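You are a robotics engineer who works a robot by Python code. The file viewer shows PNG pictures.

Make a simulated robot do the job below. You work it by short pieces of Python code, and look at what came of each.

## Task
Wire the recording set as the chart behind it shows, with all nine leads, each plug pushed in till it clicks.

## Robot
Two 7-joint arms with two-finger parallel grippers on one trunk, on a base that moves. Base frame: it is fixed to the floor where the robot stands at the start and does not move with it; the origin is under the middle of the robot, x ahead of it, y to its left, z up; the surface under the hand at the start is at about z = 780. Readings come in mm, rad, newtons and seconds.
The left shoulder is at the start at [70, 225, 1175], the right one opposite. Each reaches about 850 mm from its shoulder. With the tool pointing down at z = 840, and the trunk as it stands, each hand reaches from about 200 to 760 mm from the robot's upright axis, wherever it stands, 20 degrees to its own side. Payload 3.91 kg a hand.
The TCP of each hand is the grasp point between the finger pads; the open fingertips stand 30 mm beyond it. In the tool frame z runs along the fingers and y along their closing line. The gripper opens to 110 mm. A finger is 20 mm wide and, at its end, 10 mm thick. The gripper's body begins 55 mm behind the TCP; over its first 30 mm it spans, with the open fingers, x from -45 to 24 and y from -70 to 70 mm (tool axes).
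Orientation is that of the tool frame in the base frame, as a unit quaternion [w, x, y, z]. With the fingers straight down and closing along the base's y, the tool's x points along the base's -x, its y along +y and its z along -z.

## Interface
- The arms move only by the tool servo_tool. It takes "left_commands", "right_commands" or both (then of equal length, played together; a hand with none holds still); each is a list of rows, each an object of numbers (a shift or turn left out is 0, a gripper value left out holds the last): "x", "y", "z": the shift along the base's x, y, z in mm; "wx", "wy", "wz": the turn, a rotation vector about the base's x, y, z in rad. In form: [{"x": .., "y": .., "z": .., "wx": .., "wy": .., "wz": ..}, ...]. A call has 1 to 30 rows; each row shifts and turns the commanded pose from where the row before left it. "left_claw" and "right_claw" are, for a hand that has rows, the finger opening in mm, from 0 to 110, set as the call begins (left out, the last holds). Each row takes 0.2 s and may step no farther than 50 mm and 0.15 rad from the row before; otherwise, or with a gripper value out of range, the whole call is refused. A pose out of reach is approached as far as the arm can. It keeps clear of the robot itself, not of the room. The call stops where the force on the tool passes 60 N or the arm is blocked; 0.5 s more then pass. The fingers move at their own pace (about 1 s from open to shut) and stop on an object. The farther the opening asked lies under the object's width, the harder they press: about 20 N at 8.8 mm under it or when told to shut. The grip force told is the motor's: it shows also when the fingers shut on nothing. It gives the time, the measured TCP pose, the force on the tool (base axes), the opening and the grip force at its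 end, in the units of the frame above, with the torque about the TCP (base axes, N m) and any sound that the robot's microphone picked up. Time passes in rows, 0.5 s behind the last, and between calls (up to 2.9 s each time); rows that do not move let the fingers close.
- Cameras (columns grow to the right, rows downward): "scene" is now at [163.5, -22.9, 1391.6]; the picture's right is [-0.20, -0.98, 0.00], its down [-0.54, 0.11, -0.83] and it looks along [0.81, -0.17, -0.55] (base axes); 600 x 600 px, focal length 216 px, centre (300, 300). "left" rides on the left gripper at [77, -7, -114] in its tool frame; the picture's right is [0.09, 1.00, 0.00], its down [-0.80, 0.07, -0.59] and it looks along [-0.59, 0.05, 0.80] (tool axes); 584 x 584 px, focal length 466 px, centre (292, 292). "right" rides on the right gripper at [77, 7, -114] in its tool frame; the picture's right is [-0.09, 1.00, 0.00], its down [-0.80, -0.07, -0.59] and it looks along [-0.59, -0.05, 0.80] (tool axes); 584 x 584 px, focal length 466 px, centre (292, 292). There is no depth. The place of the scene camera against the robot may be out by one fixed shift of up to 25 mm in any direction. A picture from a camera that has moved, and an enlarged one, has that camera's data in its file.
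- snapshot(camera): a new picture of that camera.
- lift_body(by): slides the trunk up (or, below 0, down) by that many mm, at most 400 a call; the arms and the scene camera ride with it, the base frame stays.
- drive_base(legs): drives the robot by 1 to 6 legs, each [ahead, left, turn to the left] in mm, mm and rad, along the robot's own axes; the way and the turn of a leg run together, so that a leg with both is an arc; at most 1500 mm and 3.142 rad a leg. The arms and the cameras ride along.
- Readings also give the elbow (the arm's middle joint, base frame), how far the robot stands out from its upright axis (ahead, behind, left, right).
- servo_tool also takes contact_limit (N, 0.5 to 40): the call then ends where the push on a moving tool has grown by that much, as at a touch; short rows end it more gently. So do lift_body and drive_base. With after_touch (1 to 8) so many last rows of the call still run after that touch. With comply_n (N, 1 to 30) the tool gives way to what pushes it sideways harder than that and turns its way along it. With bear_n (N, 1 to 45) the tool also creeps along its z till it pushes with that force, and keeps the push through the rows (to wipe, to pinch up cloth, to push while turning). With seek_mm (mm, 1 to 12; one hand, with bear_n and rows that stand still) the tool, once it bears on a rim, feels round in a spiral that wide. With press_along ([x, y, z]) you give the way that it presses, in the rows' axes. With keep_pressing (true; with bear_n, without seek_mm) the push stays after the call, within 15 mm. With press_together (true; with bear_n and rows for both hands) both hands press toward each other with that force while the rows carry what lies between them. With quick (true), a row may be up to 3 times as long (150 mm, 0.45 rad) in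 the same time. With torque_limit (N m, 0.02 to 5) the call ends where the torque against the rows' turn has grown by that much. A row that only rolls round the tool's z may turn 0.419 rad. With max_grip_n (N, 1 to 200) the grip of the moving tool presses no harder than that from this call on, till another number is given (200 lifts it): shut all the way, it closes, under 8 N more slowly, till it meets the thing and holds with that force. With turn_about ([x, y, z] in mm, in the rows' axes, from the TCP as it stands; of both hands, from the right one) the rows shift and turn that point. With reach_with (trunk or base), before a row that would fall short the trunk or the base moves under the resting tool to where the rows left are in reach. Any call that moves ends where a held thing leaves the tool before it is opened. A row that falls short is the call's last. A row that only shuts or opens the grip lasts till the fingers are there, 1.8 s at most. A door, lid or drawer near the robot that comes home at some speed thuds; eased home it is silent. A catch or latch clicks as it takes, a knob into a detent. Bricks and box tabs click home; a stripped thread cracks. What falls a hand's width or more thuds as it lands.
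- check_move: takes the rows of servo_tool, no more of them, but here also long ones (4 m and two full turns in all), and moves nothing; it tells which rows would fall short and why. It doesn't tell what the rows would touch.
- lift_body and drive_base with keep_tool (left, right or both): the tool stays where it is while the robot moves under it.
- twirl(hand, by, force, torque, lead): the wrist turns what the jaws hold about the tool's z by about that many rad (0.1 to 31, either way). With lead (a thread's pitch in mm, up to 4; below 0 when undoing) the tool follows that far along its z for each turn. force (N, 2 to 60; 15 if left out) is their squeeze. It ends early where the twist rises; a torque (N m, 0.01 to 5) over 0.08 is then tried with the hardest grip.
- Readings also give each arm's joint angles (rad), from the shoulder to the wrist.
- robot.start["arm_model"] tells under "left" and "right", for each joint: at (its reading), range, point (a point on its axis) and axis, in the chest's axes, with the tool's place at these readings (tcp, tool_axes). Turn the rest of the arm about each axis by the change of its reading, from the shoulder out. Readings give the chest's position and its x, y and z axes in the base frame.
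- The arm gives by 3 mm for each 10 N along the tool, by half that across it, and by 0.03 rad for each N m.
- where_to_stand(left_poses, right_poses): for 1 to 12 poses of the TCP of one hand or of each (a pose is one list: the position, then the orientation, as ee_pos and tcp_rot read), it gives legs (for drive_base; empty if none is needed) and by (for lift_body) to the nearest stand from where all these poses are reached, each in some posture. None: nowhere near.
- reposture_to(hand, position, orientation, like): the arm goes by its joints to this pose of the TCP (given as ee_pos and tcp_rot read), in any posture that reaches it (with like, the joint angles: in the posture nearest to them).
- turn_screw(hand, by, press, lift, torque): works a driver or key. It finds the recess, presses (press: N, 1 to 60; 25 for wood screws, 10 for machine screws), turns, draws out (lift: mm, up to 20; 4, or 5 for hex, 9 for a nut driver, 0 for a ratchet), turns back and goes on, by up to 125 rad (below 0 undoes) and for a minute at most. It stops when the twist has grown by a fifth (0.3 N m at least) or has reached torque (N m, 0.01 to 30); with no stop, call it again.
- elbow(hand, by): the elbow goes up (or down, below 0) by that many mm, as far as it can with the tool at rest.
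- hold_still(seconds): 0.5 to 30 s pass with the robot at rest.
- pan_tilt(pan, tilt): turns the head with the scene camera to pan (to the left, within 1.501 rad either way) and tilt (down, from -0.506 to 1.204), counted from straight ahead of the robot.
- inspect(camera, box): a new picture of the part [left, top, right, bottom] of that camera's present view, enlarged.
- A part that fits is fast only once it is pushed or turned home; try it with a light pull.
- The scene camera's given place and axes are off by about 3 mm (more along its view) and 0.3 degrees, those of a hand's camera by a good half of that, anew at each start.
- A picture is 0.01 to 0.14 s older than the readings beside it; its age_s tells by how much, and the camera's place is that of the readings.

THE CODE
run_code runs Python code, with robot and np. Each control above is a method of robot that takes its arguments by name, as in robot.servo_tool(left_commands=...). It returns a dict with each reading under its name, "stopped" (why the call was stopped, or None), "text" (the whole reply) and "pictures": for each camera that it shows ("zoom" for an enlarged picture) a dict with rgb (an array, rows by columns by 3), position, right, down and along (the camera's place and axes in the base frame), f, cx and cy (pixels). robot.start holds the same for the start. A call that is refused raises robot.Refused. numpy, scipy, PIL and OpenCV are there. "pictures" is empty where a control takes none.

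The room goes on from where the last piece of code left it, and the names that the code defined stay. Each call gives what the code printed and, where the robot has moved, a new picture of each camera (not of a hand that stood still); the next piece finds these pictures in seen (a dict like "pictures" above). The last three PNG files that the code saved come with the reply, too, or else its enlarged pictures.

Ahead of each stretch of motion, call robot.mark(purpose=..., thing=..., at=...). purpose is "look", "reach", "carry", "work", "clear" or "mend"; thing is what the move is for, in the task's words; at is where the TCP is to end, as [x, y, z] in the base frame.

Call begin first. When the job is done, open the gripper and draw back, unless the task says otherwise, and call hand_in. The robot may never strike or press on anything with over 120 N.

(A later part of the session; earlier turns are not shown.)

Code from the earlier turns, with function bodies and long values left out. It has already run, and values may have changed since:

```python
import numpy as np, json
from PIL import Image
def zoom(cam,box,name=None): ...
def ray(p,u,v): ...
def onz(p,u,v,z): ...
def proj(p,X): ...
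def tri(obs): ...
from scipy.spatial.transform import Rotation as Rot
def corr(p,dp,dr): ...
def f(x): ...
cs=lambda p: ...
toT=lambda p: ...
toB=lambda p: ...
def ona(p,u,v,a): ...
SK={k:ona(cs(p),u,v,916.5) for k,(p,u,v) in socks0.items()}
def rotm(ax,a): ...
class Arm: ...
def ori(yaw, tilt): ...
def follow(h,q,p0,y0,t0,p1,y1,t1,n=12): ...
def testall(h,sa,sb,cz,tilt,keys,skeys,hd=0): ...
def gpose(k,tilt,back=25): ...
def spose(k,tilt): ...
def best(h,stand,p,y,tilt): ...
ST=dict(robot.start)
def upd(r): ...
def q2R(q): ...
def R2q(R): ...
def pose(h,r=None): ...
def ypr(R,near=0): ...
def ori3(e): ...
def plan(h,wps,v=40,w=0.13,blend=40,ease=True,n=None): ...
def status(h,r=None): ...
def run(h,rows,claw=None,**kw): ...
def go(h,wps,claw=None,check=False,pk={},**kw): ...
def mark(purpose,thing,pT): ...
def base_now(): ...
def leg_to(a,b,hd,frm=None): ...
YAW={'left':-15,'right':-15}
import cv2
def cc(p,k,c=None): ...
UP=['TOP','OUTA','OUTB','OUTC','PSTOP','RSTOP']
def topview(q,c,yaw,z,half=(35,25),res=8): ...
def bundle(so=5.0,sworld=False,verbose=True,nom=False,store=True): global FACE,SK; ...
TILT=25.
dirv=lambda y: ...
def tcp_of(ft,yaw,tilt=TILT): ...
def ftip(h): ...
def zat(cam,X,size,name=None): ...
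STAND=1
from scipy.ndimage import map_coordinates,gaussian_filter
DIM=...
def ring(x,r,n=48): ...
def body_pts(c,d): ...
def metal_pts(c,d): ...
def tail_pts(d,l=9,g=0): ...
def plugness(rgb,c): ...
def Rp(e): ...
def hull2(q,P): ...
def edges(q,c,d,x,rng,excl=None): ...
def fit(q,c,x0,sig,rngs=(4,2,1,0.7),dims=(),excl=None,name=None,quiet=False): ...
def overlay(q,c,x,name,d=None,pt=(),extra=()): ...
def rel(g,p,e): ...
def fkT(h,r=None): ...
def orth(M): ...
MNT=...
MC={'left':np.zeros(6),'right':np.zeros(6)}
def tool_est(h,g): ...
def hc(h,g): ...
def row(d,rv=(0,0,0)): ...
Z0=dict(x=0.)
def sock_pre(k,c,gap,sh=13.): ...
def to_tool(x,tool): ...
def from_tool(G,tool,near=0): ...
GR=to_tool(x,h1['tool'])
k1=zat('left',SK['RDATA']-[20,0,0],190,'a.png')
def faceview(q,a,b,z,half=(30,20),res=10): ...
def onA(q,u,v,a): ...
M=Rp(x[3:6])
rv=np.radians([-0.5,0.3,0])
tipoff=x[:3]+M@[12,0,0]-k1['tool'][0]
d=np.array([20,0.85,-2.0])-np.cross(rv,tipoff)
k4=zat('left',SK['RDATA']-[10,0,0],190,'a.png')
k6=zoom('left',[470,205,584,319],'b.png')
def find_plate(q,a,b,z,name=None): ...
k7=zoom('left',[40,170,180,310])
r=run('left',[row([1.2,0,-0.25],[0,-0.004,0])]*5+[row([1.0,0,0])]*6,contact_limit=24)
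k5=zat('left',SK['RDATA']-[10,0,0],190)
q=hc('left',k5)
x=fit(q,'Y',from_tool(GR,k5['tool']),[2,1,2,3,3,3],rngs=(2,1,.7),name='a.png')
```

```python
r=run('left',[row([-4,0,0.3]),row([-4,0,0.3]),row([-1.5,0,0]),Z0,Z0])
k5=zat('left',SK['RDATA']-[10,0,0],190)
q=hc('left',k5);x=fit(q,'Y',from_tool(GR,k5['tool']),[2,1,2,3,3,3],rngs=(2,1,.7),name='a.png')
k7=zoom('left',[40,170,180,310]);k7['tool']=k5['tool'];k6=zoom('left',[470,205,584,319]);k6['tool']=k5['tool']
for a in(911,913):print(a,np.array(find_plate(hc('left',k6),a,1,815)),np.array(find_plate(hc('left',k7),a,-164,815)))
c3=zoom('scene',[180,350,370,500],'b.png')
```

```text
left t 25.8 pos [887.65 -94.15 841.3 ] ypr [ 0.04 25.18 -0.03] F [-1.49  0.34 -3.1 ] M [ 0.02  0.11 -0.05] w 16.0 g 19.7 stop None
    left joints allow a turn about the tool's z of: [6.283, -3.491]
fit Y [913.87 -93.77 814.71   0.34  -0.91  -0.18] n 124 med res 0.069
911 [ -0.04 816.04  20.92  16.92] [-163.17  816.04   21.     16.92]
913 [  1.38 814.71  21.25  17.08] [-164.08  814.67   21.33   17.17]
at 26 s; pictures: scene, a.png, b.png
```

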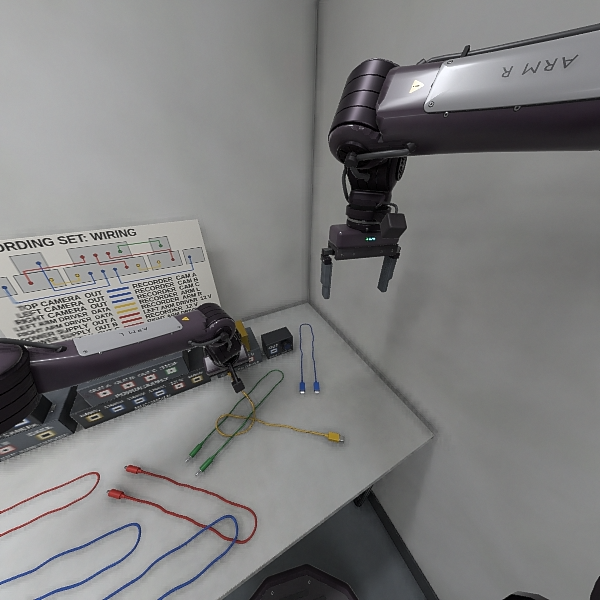

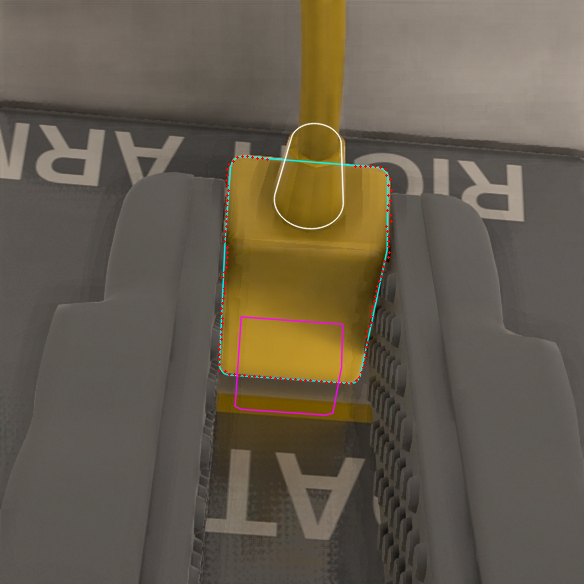

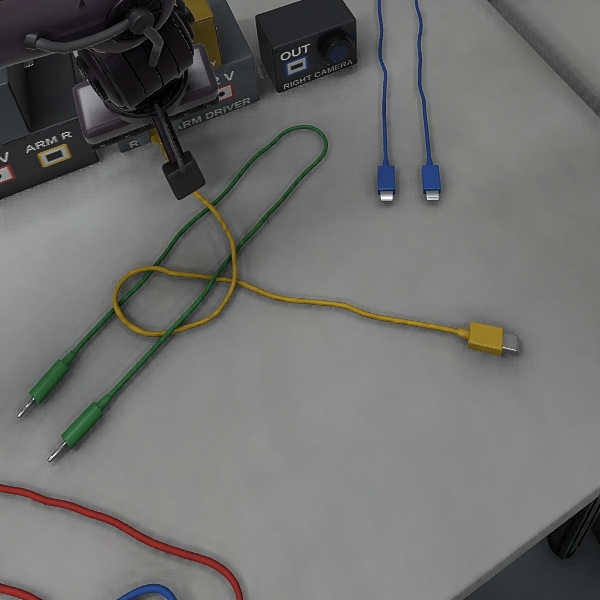

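```python
r=run('left',[row([-2.5,0,-0.5]),Z0,Z0])
NB=dict(RCAM=-249,R12=-164,RDATA=-94,RSTOP=-129,ARMR=1,REC12=51,CAMC=101,CAMB=151,CAMA=201,ARML=251,LDATA=346,L12=416,LCAM=501,TOP=356,OUTA=201,OUTB=151,OUTC=101,PSTOP=51)
PRI=[('RDATA',0,912.5,.5),('RDATA',1,-94,.5),('RDATA',2,815,.3),('RSTOP',2,885,.5),('R12',1,-164,.5),('ARMR',1,1,.5),('ARML',1,251,.7),('zY2a',2,785.8,.3)]
for so,sw in[(3,False),(3,True)]: D=bundle(so,sw,store=False)
```

```text
left t 26.5 pos [886.51 -93.91 840.  ] ypr [ 0.33 25.7  -0.37] F [ 4.12 -0.92 -5.3 ] M [-0.02  0.08 -0.06] w 16.0 g 20.1 stop None
    left joints allow a turn about the tool's z of: [6.283, -3.491]
s [ 6.32 17.31 -2.1 ] [0.06 0.1  5.6 ]; l [0.35 0.57 1.4 ] [ 1.86  0.69 -0.12]; r [-1.1   0.02  2.71] [-0.01 -1.01  0.81]; 
odo [-1.69  0.85  3.91] sw [-0.  0. -0.]
face 912.38 slope mrad 0.29 z [815.21 885.03] sd [0.56 0.   0.33 0.35 1.34] cost 29.13 zplug 784.559257721358
{'LCAM': 502.7, 'L12': 416.7, 'LDATA': 347.0, 'TOP': 356.9, 'ARML': 251.3, 'CAMA': 201.4, 'CAMB': 151.3, 'CAMC': 101.5, 'REC12': 51.1, 'ARMR': 0.9, 'OUTA': 201.1, 'OUTB': 151.2, 'OUTC': 100.9, 'PSTOP': 51.3, 'RDATA': -94.0, 'R12': -164.0, 'RCAM': -249.0, 'RSTOP': -128.9}
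s [ 2.03  0.8  -0.62] [-6.02  4.48  4.24]; l [0.45 0.61 1.81] [1.78 0.58 0.23]; r [-0.62 -0.5   1.23] [ 1.25  0.96 -1.43]; 
odo [ 0.07  2.32 -2.3 ] sw [-7.82  2.38 -8.95]
face 912.7 slope mrad 2.78 z [815.06 885.1 ] sd [0.54 0.   0.27 0.33 1.26] cost 20.03 zplug 785.7559570543251
{'LCAM': 500.7, 'L12': 415.4, 'LDATA': 346.1, 'TOP': 356.1, 'ARML': 251.2, 'CAMA': 201.3, 'CAMB': 151.3, 'CAMC': 101.5, 'REC12': 51.1, 'ARMR': 0.9, 'OUTA': 201.1, 'OUTB': 151.2, 'OUTC': 100.9, 'PSTOP': 51.4, 'RDATA': -94.0, 'R12': -164.0, 'RCAM': -249.5, 'RSTOP': -128.8}
at 27 s; pictures: scene
```

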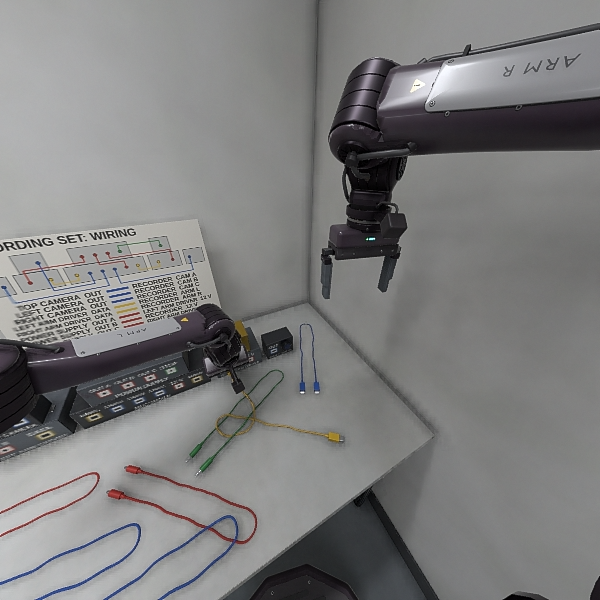

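```python
D=bundle(3,True);SW=np.array([-7.82,2.38,-8.95])
for k in SK:SK[k]=np.array([912.5,NB[k],885. if k in UP else 815.])
def scc(g):
    q=cc(g,'s');q['position']=q['position']+SW;return q
def locate(q,c,sh,tl,name=None,z=None):
    z=780+DIM[c]['H']/2 if z is None else z
    a=onz(q,*sh,z+2);b=onz(q,*tl,z);y=np.degrees(np.arctan2(*(a-b)[1::-1]))
    return fit(q,c,[a[0],a[1],z,y,0,0],[5,5,.01,10,.01,.01],rngs=(4,3,2,1.5),name=name)
BACK=13.5
def grip_tcp(x,c,up=0):
    f=x[:3]-BACK*dirv(x[3]);f[2]=x[2]-DIM[c]['H']/2+5.1+up;return tcp_of(f,x[3])
def go2(h,wps,pre=0,post=0,claw=None,pk={},**kw):
    rows,Z=plan(h,wps,**pk);rows=[Z0]*pre+rows+[Z0]*post
    while rows:
        k=len(rows) if len(rows)<=30 else (len(rows)+1)//2
        a={h+'_commands':rows[:k]}
        if claw is not None:a[h+'_claw']=float(claw)
        r=upd(robot.servo_tool(**a,**kw));rows=rows[k:]
        if r['stopped']:break
    YAW[h]=ypr(pose(h)[1],Z[-1][3])[0];status(h);return r
X=locate(scc(c3),'Y',(503,343),(462,334))
p=pose('left')[0];pre=grip_tcp(X,'Y',40)
wps=[(p+[-28,0,50],(0,TILT)),([770,-140,935],(-35,TILT)),(pre+[22,25,35],(X[3]+10,TILT)),(pre,(X[3],TILT))]
r=go('left',wps,check=True)
if 'every row' in r['text']:
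    mark('clear','right yellow lead, first plug',wps[0][0])
    r=run('left',[Z0]*1,claw=30)
    mark('reach','right yellow lead, second plug',grip_tcp(X,'Y'))
    r=go2('left',wps)
    def look_plug(h,c,X,name='a.png',sig=(5,5,.6,10,.01,.01)):
        g=zat(h,X[:3]-12*dirv(X[3]),170);q=hc(h,g)
        x=fit(q,c,X,sig,rngs=(6,4,2,1,.7),name=name);return g,x
    g,X=look_plug('left','Y',X)
```

```text
s [ 2.03  0.8  -0.62] [-6.02  4.48  4.24]; l [0.45 0.61 1.81] [1.78 0.58 0.23]; r [-0.62 -0.5   1.23] [ 1.25  0.96 -1.43]; 
odo [ 0.07  2.32 -2.3 ] sw [-7.82  2.38 -8.95]
face 912.7 slope mrad 2.78 z [815.06 885.1 ] sd [0.54 0.   0.27 0.33 1.26] cost 20.03 zplug 785.7559570543251
{'LCAM': 500.7, 'L12': 415.4, 'LDATA': 346.1, 'TOP': 356.1, 'ARML': 251.2, 'CAMA': 201.3, 'CAMB': 151.3, 'CAMC': 101.5, 'REC12': 51.1, 'ARMR': 0.9, 'OUTA': 201.1, 'OUTB': 151.2, 'OUTC': 100.9, 'PSTOP': 51.4, 'RDATA': -94.0, 'R12': -164.0, 'RCAM': -249.5, 'RSTOP': -128.8}
fit Y [ 587.45 -296.06  785.8  -129.68    0.      0.  ] n 124 med res 0.131
21 every row is in reach
left t 28.1 pos [886.68 -94.38 840.1 ] ypr [ 0.33 25.7  -0.37] F [ 0.61 -0.53  0.  ] M [0.01 0.   0.01] w 30.0 g 0.1 stop None
    left joints allow a turn about the tool's z of: [6.283, -3.491]
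left t 32.7 pos [ 602.84 -275.8   853.7 ] ypr [-129.7    25.16   -0.12] F [ 0.19 -0.25 -0.2 ] M [ 0.   -0.01 -0.02] w 30.0 g 0.1 stop None
    left joints allow a turn about the tool's z of: [3.316, -2.094]
fit Y [ 590.95 -293.39  785.97 -129.59    0.      0.  ] n 125 med res 0.028
at 33 s; pictures: scene, left, a.png
```

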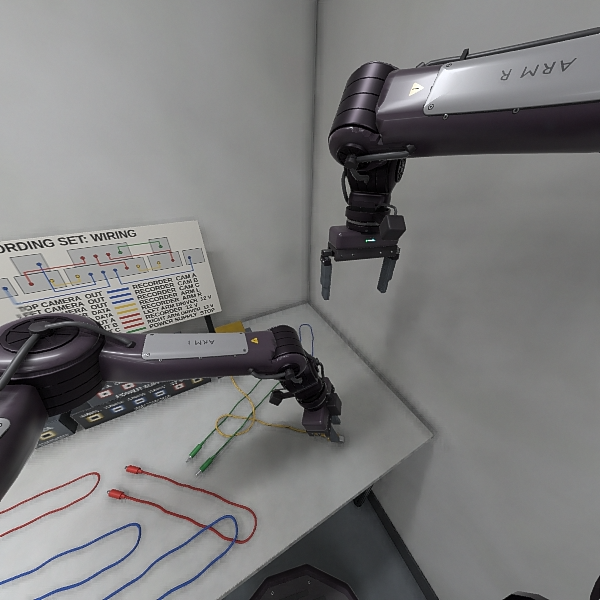

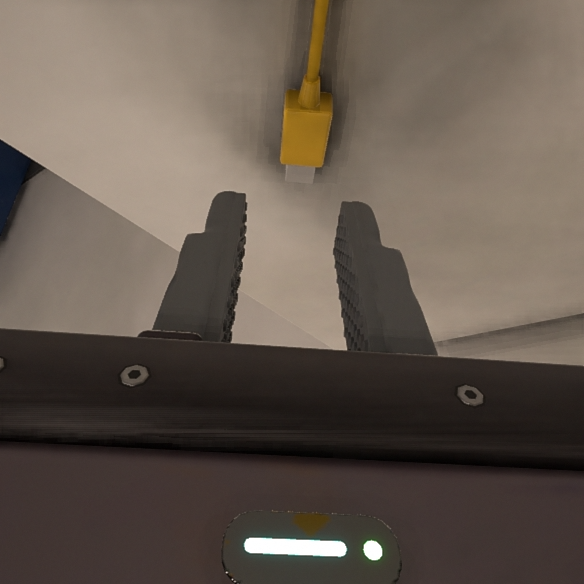

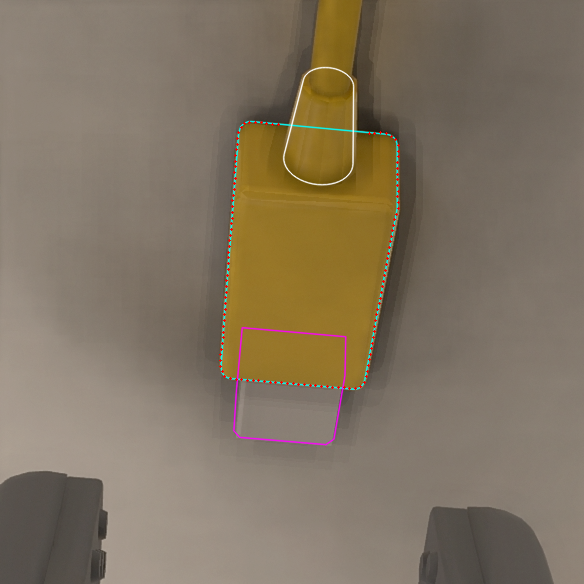

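```python
def relrows(d,rv,fr,frl=None):
    frl=fr if frl is None else frl
    return [row([d[0]*l,d[1]*l,d[2]*f],rv*l) for f,l in zip(fr,frl)]
def grasp(h,c,g,X,name='a.png',dz=0):
    global GR
    p,R=g['tool'];d=grip_tcp(X,c,dz)-p;rv=Rot.from_matrix(ori(X[3],TILT)@R.T).as_rotvec()
    print('descend',d,np.degrees(rv))
    r=run(h,relrows(d,rv,[.2,.36,.28,.12,.04],[.4,.4,.2,0,0]))
    if r['stopped']:return None
    r=run(h,[Z0]*2,claw=0)
    if r[h+'_finger_force']<18: r=run(h,[Z0]*2)
    g=zat(h,X[:3]-10*dirv(X[3]),170);q=hc(h,g);p,R=g['tool']
    x0=X.copy();x0[:3]=p+(X[:3]-grip_tcp(X,c,dz))
    x=fit(q,c,x0,[1.5,1.5,1,3,3,3 if c in'YB' else .01],rngs=(3,2,1,.7),name=name)
    print('shoulder from tip centre',(x[:3]-p-30*R[:,2])@Rp([x[3],0,0]),'tip centre z',round((p+30*R[:,2])[2],1))
    GR=to_tool(x,g['tool']);return x
def pre_pose(k,c,gap):
    Rt=GR[1].T;e=ypr(Rt,0)
    if c in 'RG':
        ax=GR[1][:,0];R1=ori(0,TILT);a=R1@ax;e=np.array([-np.degrees(np.arctan2(a[1],a[0])),TILT-np.degrees(np.arcsin(a[2])),0]);Rt=ori3(e)
    return SK[k]-[gap+DIM[c]['ml'],0,0]-Rt@GR[0],e
DIM['Y'].update(ml=12.,mw=12.2,mh=8.)
x=grasp('left','Y',g,X)
pre,e=pre_pose('ARMR','Y',20);print(pre,e)
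wps=[(pose('left')[0]+[5,8,70],(-122,TILT)),([715,-95,925],(-40,TILT)),(pre+[-35,-5,25],(-3,TILT)),(pre,e)]
r=go('left',wps,check=True)
if 'every row' in r['text'] and 15<ST['left_width']<17.5:
    mark('carry','right yellow lead, plug to RECORDER ARM R',pre+[32,0,0])
    r=go2('left',wps)
    k1=zat('left',SK['ARMR']-[20,0,0],190,'b.png')
```

```text
descend [  4.98   1.83 -41.84] [ 0.06 -0.22  0.14]
left t 33.9 pos [ 606.4  -273.84  811.  ] ypr [-129.59   25.04   -0.11] F [-0.61  1.48  0.4 ] M [ 0.    0.   -0.01] w 30.0 g 0.0 stop None
    left joints allow a turn about the tool's z of: [4.538, -2.269]
left t 35.1 pos [ 606.52 -273.59  811.3 ] ypr [-129.83   24.95    0.46] F [-0.21 -0.92  0.  ] M [ 0.03  0.02 -0.04] w 16.0 g 20.2 stop None
    left joints allow a turn about the tool's z of: [4.538, -2.269]
fit Y [ 589.61 -293.87  785.89 -129.56    0.48    0.07] n 124 med res 0.05
shoulder from tip centre [13.86 -0.31  1.11] tip centre z 784.8
[854.17   1.16 841.29] [-0.27 24.54  0.39]
21 every row is in reach
left t 40.5 pos [855.1    1.25 843.4 ] ypr [ 0.   24.54  0.23] F [-0.16  0.79 -0.7 ] M [-0.02  0.03 -0.01] w 16.2 g 20.0 stop None
    left joints allow a turn about the tool's z of: [6.109, -0.175]
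at 40 s; pictures: scene, left, a.png, b.png
```

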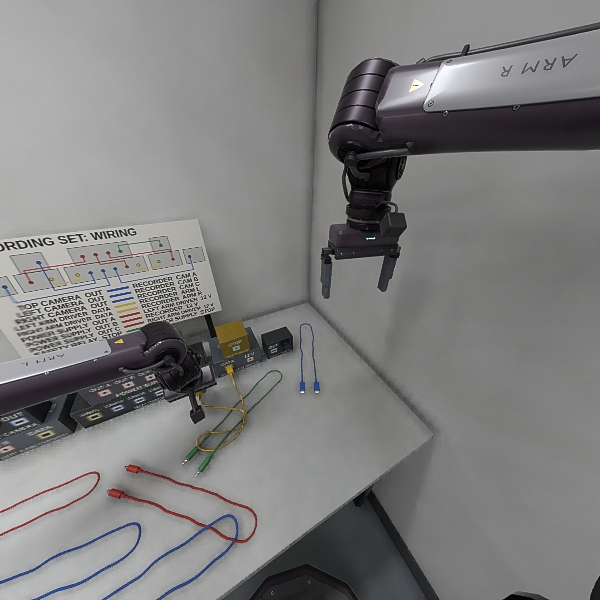

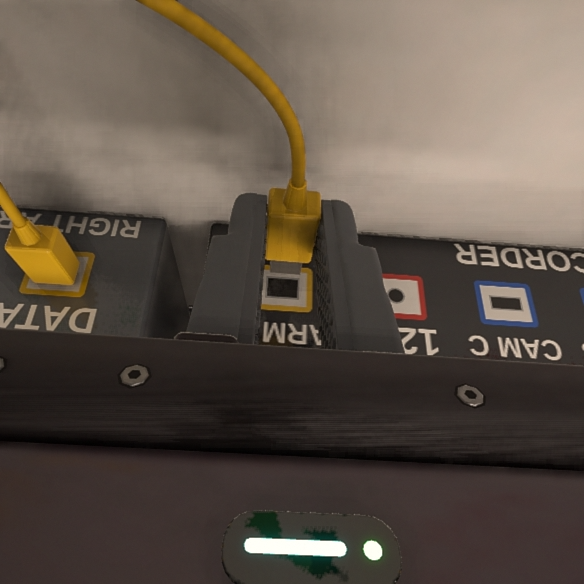

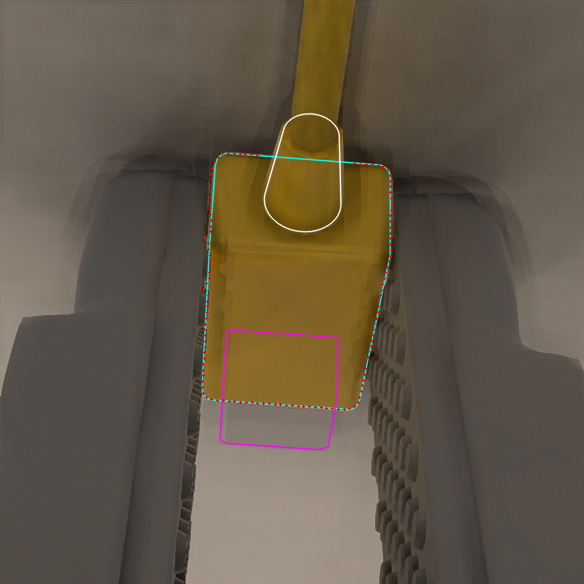

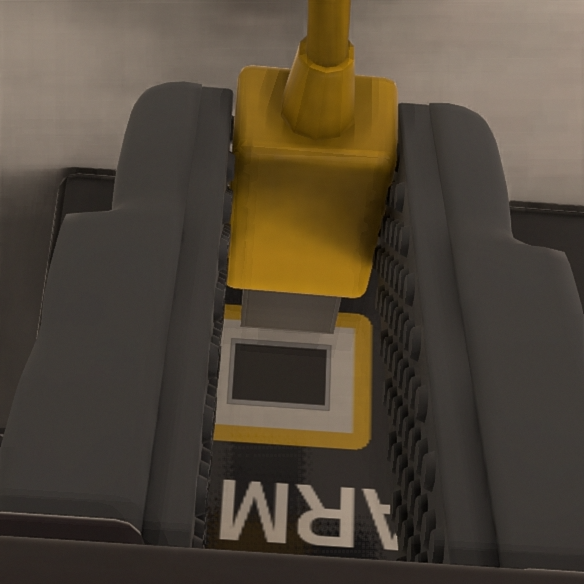

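```python
from scipy.ndimage import label as cclabel
def find_hole(q,a,b,z,half=(11,8)):
    im=faceview(q,a,b,z,half,12);g=gaussian_filter(im.astype(float).mean(2),1.0)
    cy,cx=g.shape[0]//2,g.shape[1]//2
    lo=np.percentile(g[cy-48:cy+48,cx-48:cx+48],4);hi=np.percentile(g,85)
    lab,n=cclabel(g<lo+0.28*(hi-lo));best_=None
    for i in range(1,n+1):
        yy,xx=np.nonzero(lab==i)
        if len(yy)<400 or xx.min()==0 or yy.min()==0 or xx.max()==g.shape[1]-1 or yy.max()==g.shape[0]-1:continue
        dd=np.hypot(xx.mean()-cx,yy.mean()-cy)
        if best_ is None or dd<best_[0]:best_=(dd,xx,yy)
    if best_ is None:return None
    _,xx,yy=best_
    return np.array([b-((xx.mean()+.5)/12-half[0]),z-((yy.mean()+.5)/12-half[1]),(np.ptp(xx)+1)/12,(np.ptp(yy)+1)/12])
def measure(h,k,c,neigh=(),name='b.png',g=None):
    g=g or zat(h,SK[k]-[20,0,0],190);q=hc(h,g);x0=from_tool(GR,g['tool'])
    x=fit(q,c,x0,[1,1,1,3,3,3 if c in'YB' else .01],rngs=(2,1,.7),quiet=True)
    print('plug',x,'from grip',x0)
    a=SK[k][0];H=find_hole(q,a,*SK[k][1:]);print('hole',H);S=np.array([a,H[0],H[1]]);est=[(a,1.0)]
    for nb in neigh:
        gn=zat(h,SK[nb],110);gn['tool']=g['tool'];qn=hc(h,gn);Hn=find_hole(qn,a,*(SK[nb]+S-SK[k])[1:])
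        if Hn is None:print(nb,'not found');continue
        sp=SK[nb][1]-SK[k][1];an=q['position'][0]+(a-q['position'][0])*sp/(Hn[0]-H[0])
        print(nb,Hn,'face at',round(an,2));est.append((an,60/abs(sp)))
    w=np.array([1/s**2 for _,s in est]);a2=(w*[v for v,_ in est]).sum()/w.sum()
    S=q['position']+(S-q['position'])*(a2-q['position'][0])/(a-q['position'][0])
    tip=x[:3]+Rp(x[3:6])@[DIM[c]['ml'],0,0];print('socket',S,'socket - tip',S-tip)
    overlay(q,c,x,name,extra=[S+np.array([[0,i*H[2]/2,j*H[3]/2] for i,j in((-1,-1),(1,-1),(1,1),(-1,1))])])
    return dict(g=g,x=x,x0=x0,S=S,c=c,k=k,h=h)
m=measure('left','ARMR','Y',['CAMC'],g=k1)
```

```text
plug [881.47   0.88 817.1    0.08   0.62   0.15] from grip [881.58   0.87 816.76   0.15  -0.03  -0.18]
hole [  0.58 815.77  12.92   9.  ]
CAMC [ 99.79 815.76  13.17   5.67] face at 913.89
socket [913.52   0.62 815.19] socket - tip [20.05 -0.28 -2.04]
at 40 s; pictures: b.png
```

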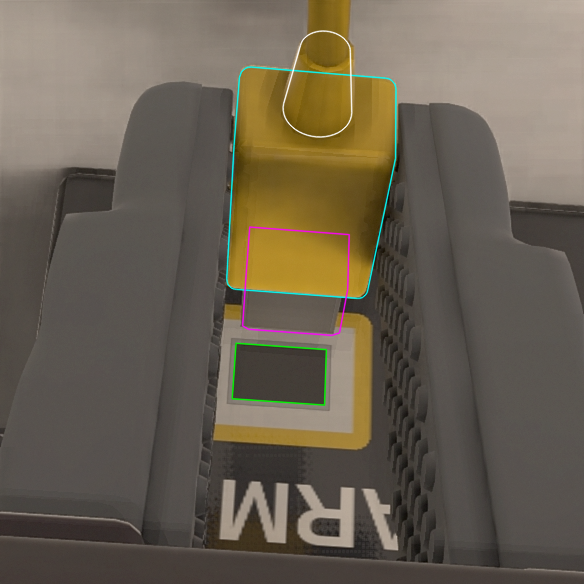

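```python
def enter(m,depth=None,dz=0.,db=0.,limit=7):
    h,c,x=m['h'],m['c'],m['x'].copy();x[3:6]=(x[3:6]+m['x0'][3:6])/2 if np.abs(x[3:6]-m['x0'][3:6]).max()<2.5 else x[3:6]
    ml=DIM[c]['ml'];M=Rp(x[3:6]);tip=x[:3]+M@[ml,0,0];p=m['g']['tool'][0]
    rv=Rot.from_matrix(M.T).as_rotvec()
    if c in'RG':rv[0]=0
    d=m['S']-tip-np.cross(rv,tip-p)+[0,db,dz];depth=ml-4.5 if depth is None else depth
    gap=d[0]-3;n=int(np.ceil((3+depth)/2.5))
    rows=[row([gap*f,d[1]*l,d[2]*l],rv*l) for f,l in zip((.2,.28,.28,.24),(.4,.4,.2,0))]+[row([(3+depth)/n,0,0])]*n
    return run(h,rows,contact_limit=limit)
def press(h,dist=12.5,limit=26):
    n=8;r=run(h,[row([dist/n,0,-0.9/n],[0,-0.013/n,0])]*n,contact_limit=limit);return r
def Fa(h): return toT(np.array(ST[h+'_force']))[0]
def pullcheck(h):
    d=0.5*max(-Fa(h),0)+2.2;print('back',round(d,1))
    return run(h,[row([-d*f,0,0.9*f],[0,0.013*f,0]) for f in(.4,.4,.2)]+[Z0]*2)
def seated(h,k,c,name='a.png'):
    g=zat(h,SK[k]-[10,0,0],190);q=hc(h,g);x=fit(q,c,from_tool(GR,g['tool']),[2,1,2,3,3,3 if c in'YB' else .01],rngs=(3,2,1,.7),name=name);return x
mark('work','right yellow lead, plug into RECORDER ARM R',m['g']['tool'][0]+[32,-0.3,-2])
r=enter(m)
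if not r['stopped']:
    r=press('left')
    if 'heard' in r['text']: r=pullcheck('left')
x=seated('left','ARMR','Y')
```

```text
left t 42.5 pos [879.68   0.15 840.6 ] ypr [-0.11 24.17  0.31] F [-4.06  1.04  0.5 ] M [-0.    0.09  0.04] w 16.2 g 20.0 stop None
    left joints allow a turn about the tool's z of: [6.109, -0.349]
left t 44.5 pos [888.56   0.76 839.3 ] ypr [-0.3  24.15  0.58] F [-13.89   1.06   3.3 ] M [0.03 0.2  0.02] w 16.0 g 20.5 stop None
    left joints allow a turn about the tool's z of: [5.934, -0.349] | heard: snap
back 9.1
left t 45.5 pos [888.34   0.79 839.2 ] ypr [ 0.08 24.71 -0.12] F [ 6.64  0.37 -1.6 ] M [-0.02 -0.13  0.02] w 16.0 g 20.1 stop None
    left joints allow a turn about the tool's z of: [6.109, -0.349]
fit Y [914.15   0.83 814.5    0.29   1.38  -0.61] n 124 med res 0.115
at 46 s; pictures: scene, left, a.png
```

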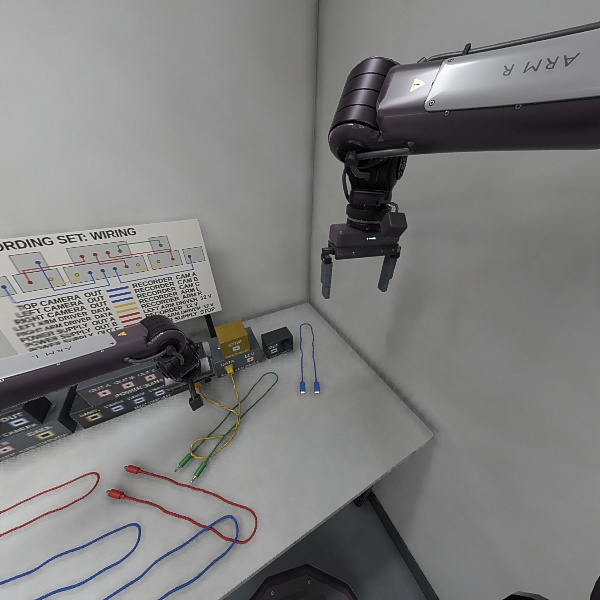

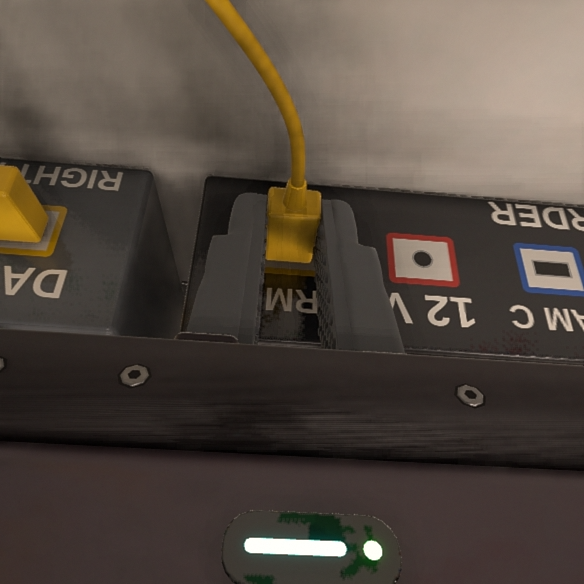

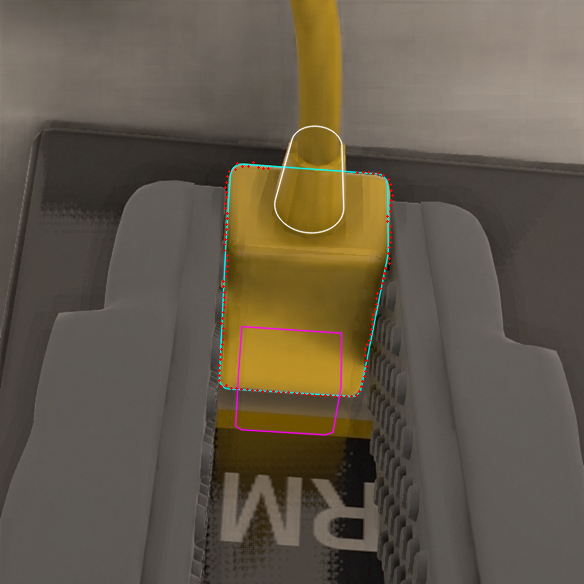

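```python
def pullcheck(h):
    d=0.44*max(-Fa(h),0)+1.4;print('back',round(d,1))
    return run(h,[row([-d*f,0,0.9*f],[0,0.013*f,0]) for f in(.4,.4,.2)]+[Z0]*2)
def local(p):
    b=base_now();return np.array([b[0],b[1],0])+Rp([b[2],0,0])@np.array(p,float)
p=pose('left')[0];park=local([400,340,1120])
wps=[(p+[-30,0,55],(0,TILT)),(p+[-90,70,170],(-8,15)),(park,(-25,0))]
r=go('left',wps,check=True)
if 'every row' in r['text']:
    mark('clear','right yellow lead, second plug',park)
    r=run('left',[Z0],claw=30)
    r=go2('left',wps)
c3=zoom('scene',[150,310,350,510],'a.png')
c5=zoom('right',[315,50,415,150])
q=hc('right',c5)
XB3b=locate(q,'B',(176,176),(139,388),'b.png');XB3a=locate(q,'B',(425,205),(376,414))
for stand in [(260,50,0,1175),(280,50,0,1175),(280,70,0,1175),(280,70,8,1175),(280,40,8,1175),(280,90,0,1175)]:
    out=[]
    for X in(XB3a,XB3b): out.append(round(best('right',stand,grip_tcp(X,'B'),X[3],25)[0],2));out.append(round(best('right',stand,grip_tcp(X,'B',70),X[3],25)[0],2))
    for k in['RCAM','CAMC']: out.append(round(best('right',stand,spose(k,25)[0],0,25)[0],2))
    print(stand,np.array(out))
```

```text
12 left hand would fall short: row 11, 12 (row 11: joint 3, 5 at its end (1 is at the shoulder); short by 18.0 mm and 0.035 rad; another posture of the arm reaches the last pose; with reach_with the robot looks for a place from which the rows are in reach)
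fit B [ 730.33 -314.64  784.6   153.84    0.     -0.  ] n 127 med res 0.353
fit B [ 750.29 -274.03  784.6   149.98    0.     -0.  ] n 127 med res 0.584
(260, 50, 0, 1175) [0.33 0.17 0.26 0.09 0.7  0.31]
(280, 50, 0, 1175) [0.33 0.22 0.3  0.13 0.69 0.36]
(280, 70, 0, 1175) [0.33 0.17 0.26 0.08 0.69 0.36]
(280, 70, 8, 1175) [0.31 0.11 0.23 0.03 0.62 0.25]
(280, 40, 8, 1175) [0.33 0.18 0.28 0.08 0.63 0.24]
(280, 90, 0, 1175) [0.29 0.11 0.21 0.03 0.68 0.37]
at 46 s; pictures: scene, a.png, b.png
```

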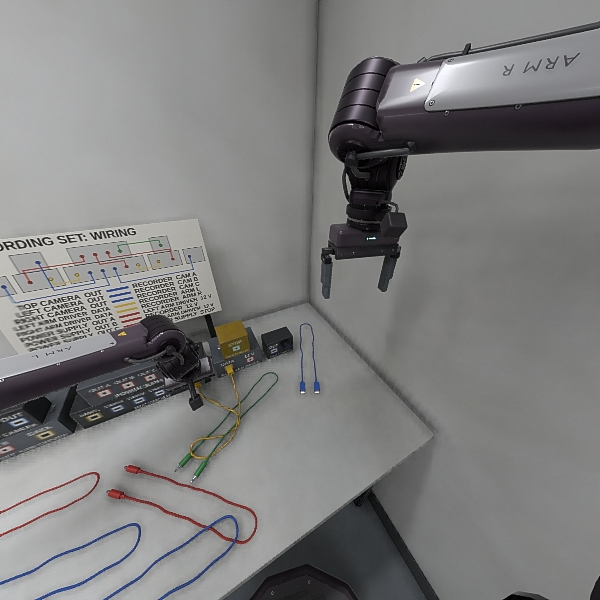

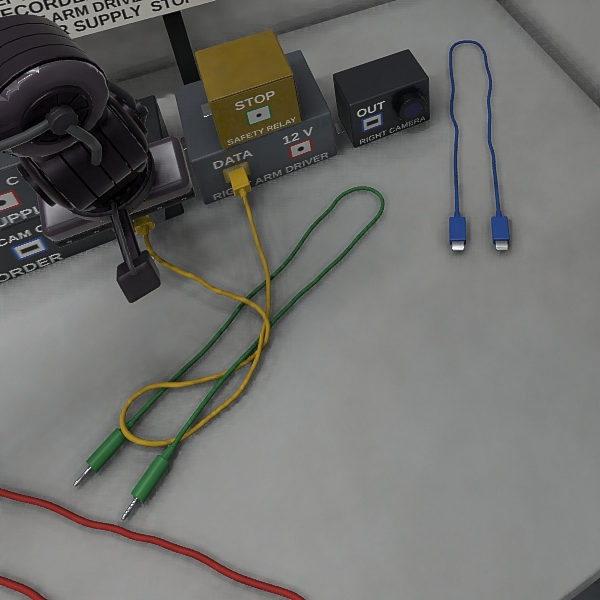

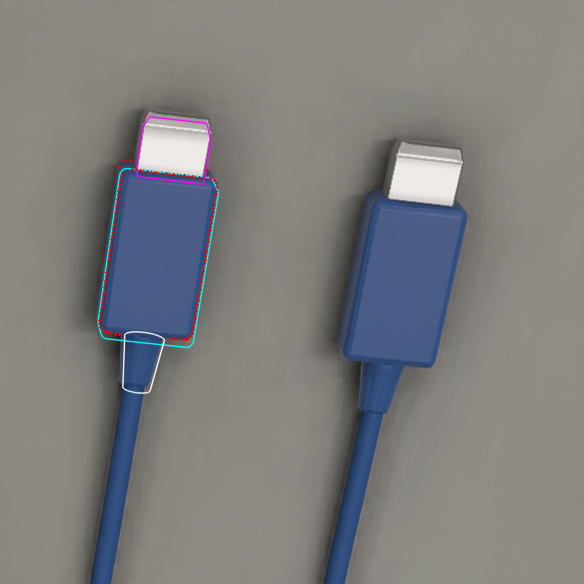

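```python
park=local([470,350,1090])
wps=[(p+[-30,0,55],(0,TILT)),(p+[-80,70,160],(-8,TILT)),(park,(-20,TILT))]
r=go('left',wps,check=True)
if 'every row' in r['text']:
    mark('clear','right yellow lead, second plug',park)
    r=run('left',[Z0],claw=30)
    r=go2('left',wps)
    mark('reach','right blue lead, first plug',grip_tcp(XB3a,'B'))
    def drive(a,b,hd):
        global STAND
        h0=base_now()[2];r=upd(robot.drive_base(legs=[leg_to(a,b,hd)]));STAND+=1
        for h in YAW:YAW[h]+=base_now()[2]-h0
        print('base',base_now(),r['stopped'],r['time_s'],r['stands out']);return r
    r=drive(275,50,0);status('right');status('left')
    c3=zoom('scene',[130,300,350,520],'a.png')
```

```text
11 every row is in reach
left t 47.1 pos [888.68   1.02 839.3 ] ypr [ 0.08 24.6  -0.14] F [ 0.7 -0.5  1.3] M [ 0.03  0.   -0.01] w 30.0 g 0.0 stop None
    left joints allow a turn about the tool's z of: [5.934, -0.349]
left t 50.1 pos [ 802.67  191.42 1088.7 ] ypr [-20.37  24.73   0.12] F [ 0.23 -0.66 -0.5 ] M [0.   0.   0.02] w 30.0 g 0.1 stop None
    left joints allow a turn about the tool's z of: [5.061, -0.698]
base [277.16  49.02  -0.35] None 52.0 [546.0, 265.0, 587.0, 409.0]
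right t 52.0 pos [ 770.24 -156.55 1178.6 ] ypr [-0.21 -0.09 -0.13] F [-0.91 -0.73 -0.3 ] M [0.02 0.01 0.01] w 110.0 g 0.2 stop None
left t 52.0 pos [ 743.07  400.06 1088.4 ] ypr [-5.4  24.51  0.32] F [0.03 0.22 0.1 ] M [0.02 0.02 0.  ] w 30.0 g 0.0 stop None
at 52 s; pictures: scene, right, left, a.png
```

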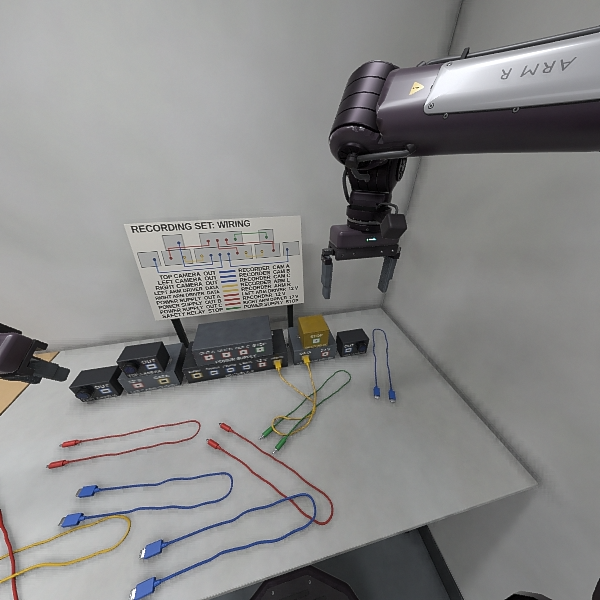

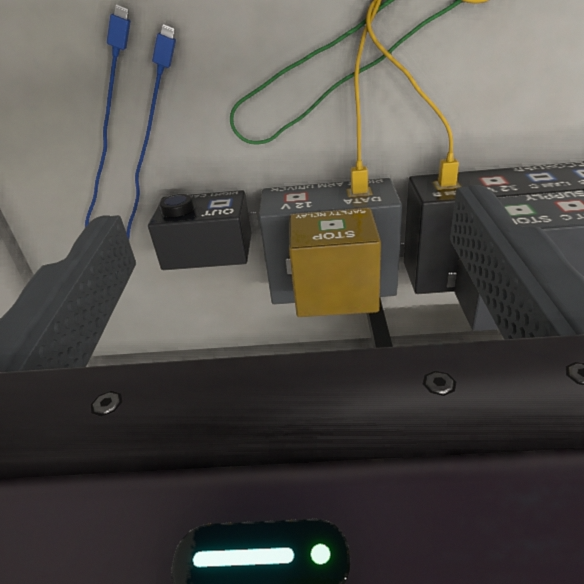

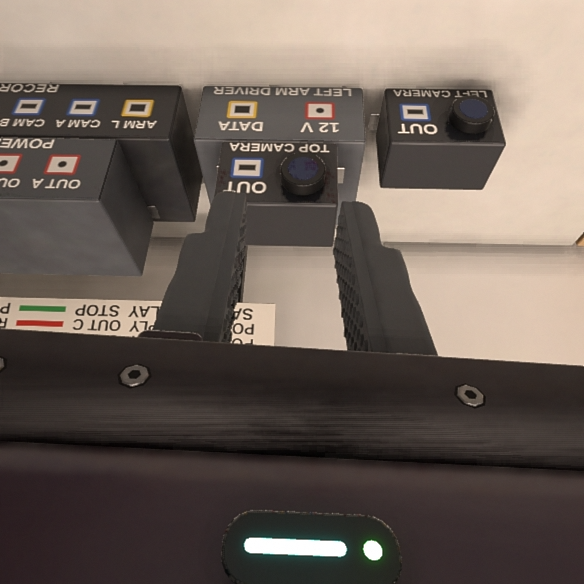

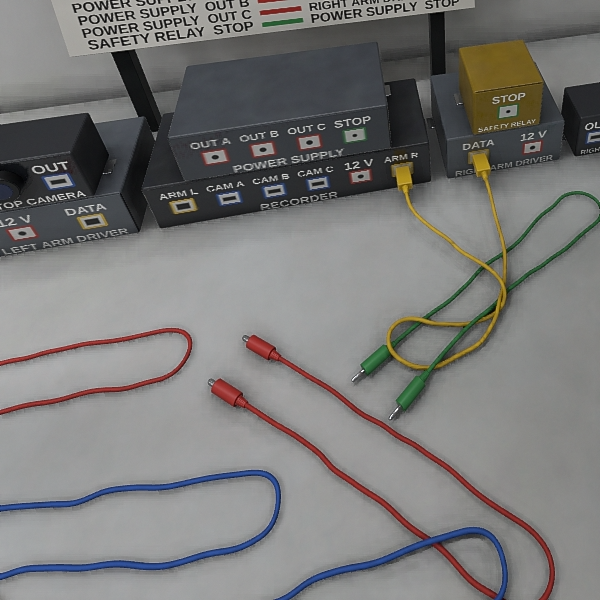

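```python
c5=zoom('right',[90,0,190,100]);q=hc('right',c5)
for X in(XB3a,XB3b):print(proj(q,X[:3]))
XB3b=locate(q,'B',(178,104),(152,290),'b.png');XB3a=locate(q,'B',(445,222),(408,405),'a.png')
for k in['LCAM','L12','LDATA','TOP','ARML','CAMA','OUTA']:
    g=zat('left',SK[k],100);print(k,SK[k],find_hole(hc('left',g),*SK[k],half=(12,9)))
X=XB3a;pre=grip_tcp(X,'B',40);p=pose('right')[0]
wps=[([765,-235,1010],(70,5)),(pre+[0,0,45],(X[3]-15,20)),(pre,(X[3],TILT))]
r=go('right',wps,check=True)
```

```text
[467.36 212.84]
[191.08 100.1 ]
fit B [ 730.37 -316.61  784.6   153.77   -0.     -0.  ] n 126 med res 0.113
fit B [ 750.62 -277.35  784.6   151.6     0.      0.  ] n 126 med res 0.541
LCAM [912.5 501.  815. ] [499.56 814.78  13.33   5.58]
L12 [912.5 416.  815. ] [414.7  814.61   6.75   6.58]
LDATA [912.5 346.  815. ] [344.72 814.39  13.     9.08]
TOP [912.5 356.  885. ] [354.71 884.48  13.33   5.67]
ARML [912.5 251.  815. ] [249.58 814.1   13.     9.  ]
CAMA [912.5 201.  815. ] [199.39 813.82  13.33   5.67]
OUTA [912.5 201.  885. ] [199.57 884.16   6.75   6.67]
23 every row is in reach
at 52 s; pictures: scene, b.png, a.png
```

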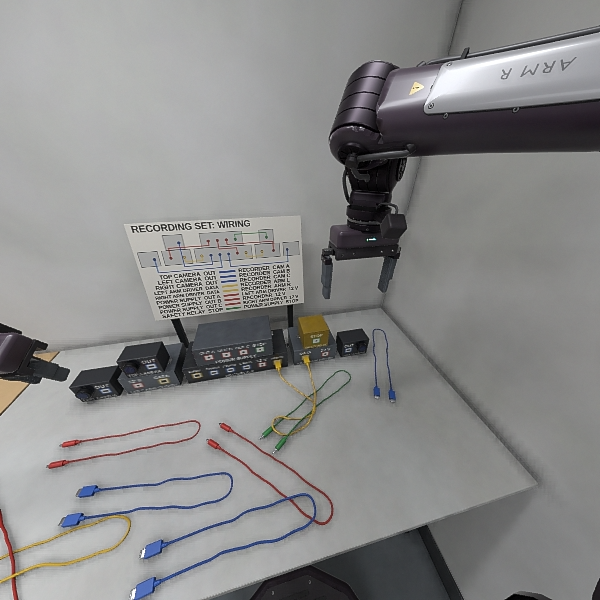

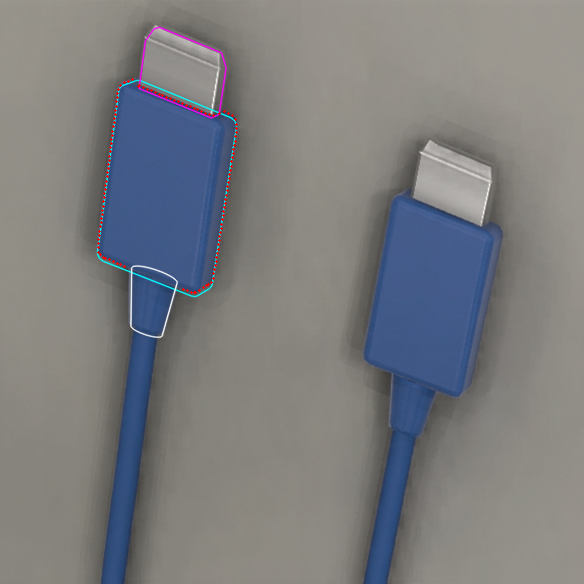

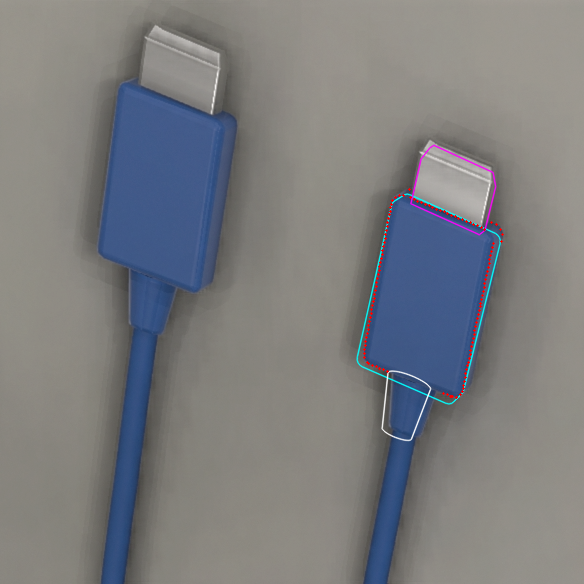

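```python
X[3]=153.8;pre=grip_tcp(X,'B',40)
wps=[([765,-235,1010],(70,5)),(pre+[0,0,45],(X[3]-15,20)),(pre,(X[3],TILT))]
mark('reach','right blue lead, first plug',grip_tcp(X,'B'))
r=go2('right',wps,claw=30)
print(r['right_joint angles'],toT(r['right_elbow']))
g=zat('right',X[:3]-12*dirv(X[3]),170);q=hc('right',g)
x=fit(q,'B',X,(5,5,.01,10,.01,.01),rngs=(6,4,2,1,.7),dims=('L','W','H'),name='a.png')
p,R=g['tool']
for nm,P in dict(a=(10,-16.15,30),b=(10,16.15,30)).items(): print(nm,proj(q,p+R@np.array(P)))
g2=zoom('right',[210,160,390,340],'b.png');g2['tool']=g['tool']
for nm,P in dict(a=(10,-16.15,30),b=(10,16.15,30)).items(): print(nm,proj(hc('right',g2),p+R@np.array(P)))
```

```text
right t 57.8 pos [ 774.02 -291.08  854.1 ] ypr [153.74  25.15   0.33] F [ 0.22 -0.03 -0.4 ] M [-0.    0.01 -0.01] w 29.9 g 0.0 stop None
    right joints allow a turn about the tool's z of: [3.84, -2.269]
[1.864, 0.581, -2.538, 1.161, -1.203, 0.89, -0.677] [ 597.51 -328.47 1232.7 ]
fit B [ 750.18 -272.87  784.6   153.66    0.      0.     27.02   16.83    9.92] n 125 med res 0.047
a [143.28 497.99]
b [473.57 470.81]
a [100.89 136.46]
b [412.83 110.78]
at 58 s; pictures: scene, right, a.png, b.png
```

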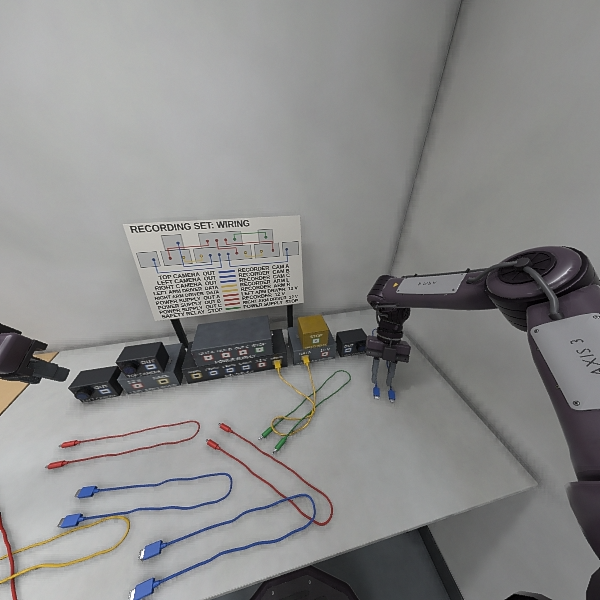

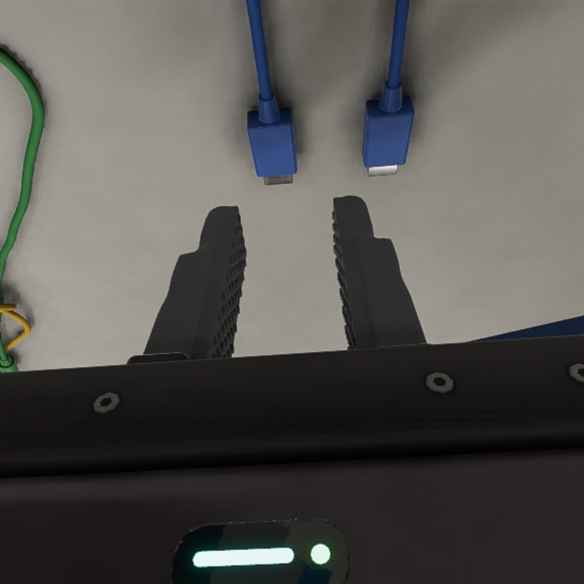

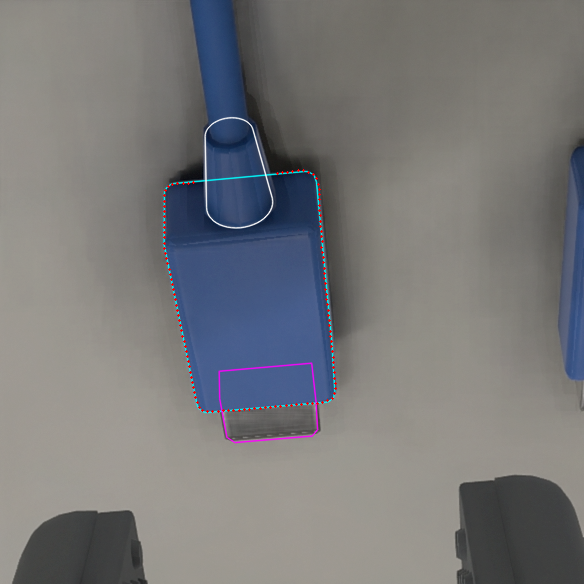

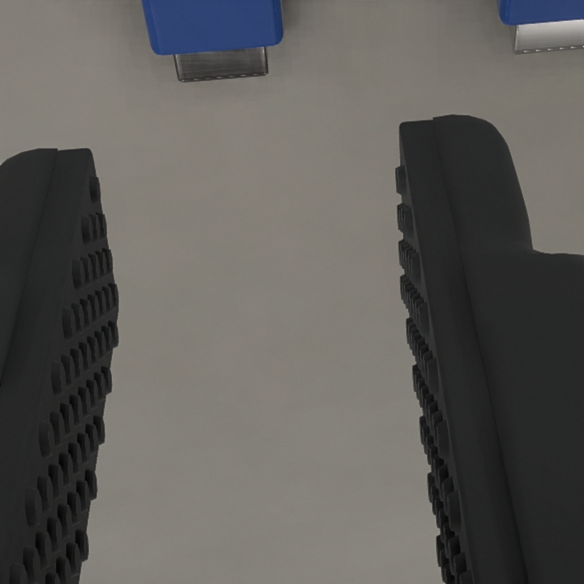

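```python
Mr=MNT['right'][1];MC['right'][:3]=1.1*Mr[:,0]-1.2*Mr[:,1]-0.6*Mr[:,2]
DIM['B'].update(L=27.05,W=16.85,H=9.9,ml=9.3,mw=12.2,mh=4.6)
q=hc('right',g);x0=X.copy();x0[2]=784.95
X=fit(q,'B',x0,(5,5,.6,10,.01,.01),rngs=(6,4,2,1,.7))
x=grasp('right','B',g,X)
pre,e=pre_pose('RCAM','B',22);print(pre,e)
p=pose('right')[0]
wps=[(p+[-8,2,65],(145,TILT)),([745,-275,905],(60,TILT)),(pre+[-45,0,25],(5,TILT)),(pre,e)]
r=go('right',wps,check=True)
if 'every row' in r['text'] and 15<ST['right_width']<17.5:
    mark('carry','right blue lead, plug to RIGHT CAMERA OUT',pre+[31,0,0])
    r=go2('right',wps)
    m=measure('right','RCAM','B',['R12'])
```

```text
fit B [ 750.98 -274.64  784.38  153.52   -0.      0.  ] n 125 med res 0.055
descend [  0.47   4.59 -42.53] [ 0.18 -0.2  -0.36]
right t 59.0 pos [ 773.66 -285.7   810.5 ] ypr [153.8   24.73  -0.24] F [ 0.46 -1.64  3.5 ] M [-0.09  0.01  0.03] w 29.9 g 0.6 stop None
    right joints allow a turn about the tool's z of: [3.84, -2.269]
right t 60.0 pos [ 773.   -286.25  812.  ] ypr [153.91  24.84  -0.22] F [-0.47 -1.11  1.6 ] M [ 0.06  0.02 -0.01] w 16.0 g 20.0 stop None
    right joints allow a turn about the tool's z of: [3.84, -2.269]
fit B [ 749.27 -273.99  785.29  153.41    0.25    0.24] n 123 med res 0.091
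shoulder from tip centre [14.33 -0.15  0.14] tip centre z 785.1
[ 854.38 -248.71  842.2 ] [ 0.6  24.59 -0.52]
24 every row is in reach
right t 65.4 pos [ 853.62 -248.81  841.8 ] ypr [ 0.11 24.77 -0.36] F [-0.44  0.06 -0.4 ] M [-0.03  0.02  0.  ] w 16.0 g 20.0 stop None
    right joints allow a turn about the tool's z of: [0.873, -5.411]
plug [ 880.76 -249.76  814.51    0.11    0.08   -0.01] from grip [ 880.6  -249.84  814.82   -0.35    0.24    0.09]
hole [-248.75  815.11   13.25    5.67]
R12 [-163.59  815.06    6.83    6.58] face at 912.15
socket [ 912.27 -248.74  815.24] socket - tip [22.2   1.    0.72]
at 65 s; pictures: scene, right, a.png, b.png
```

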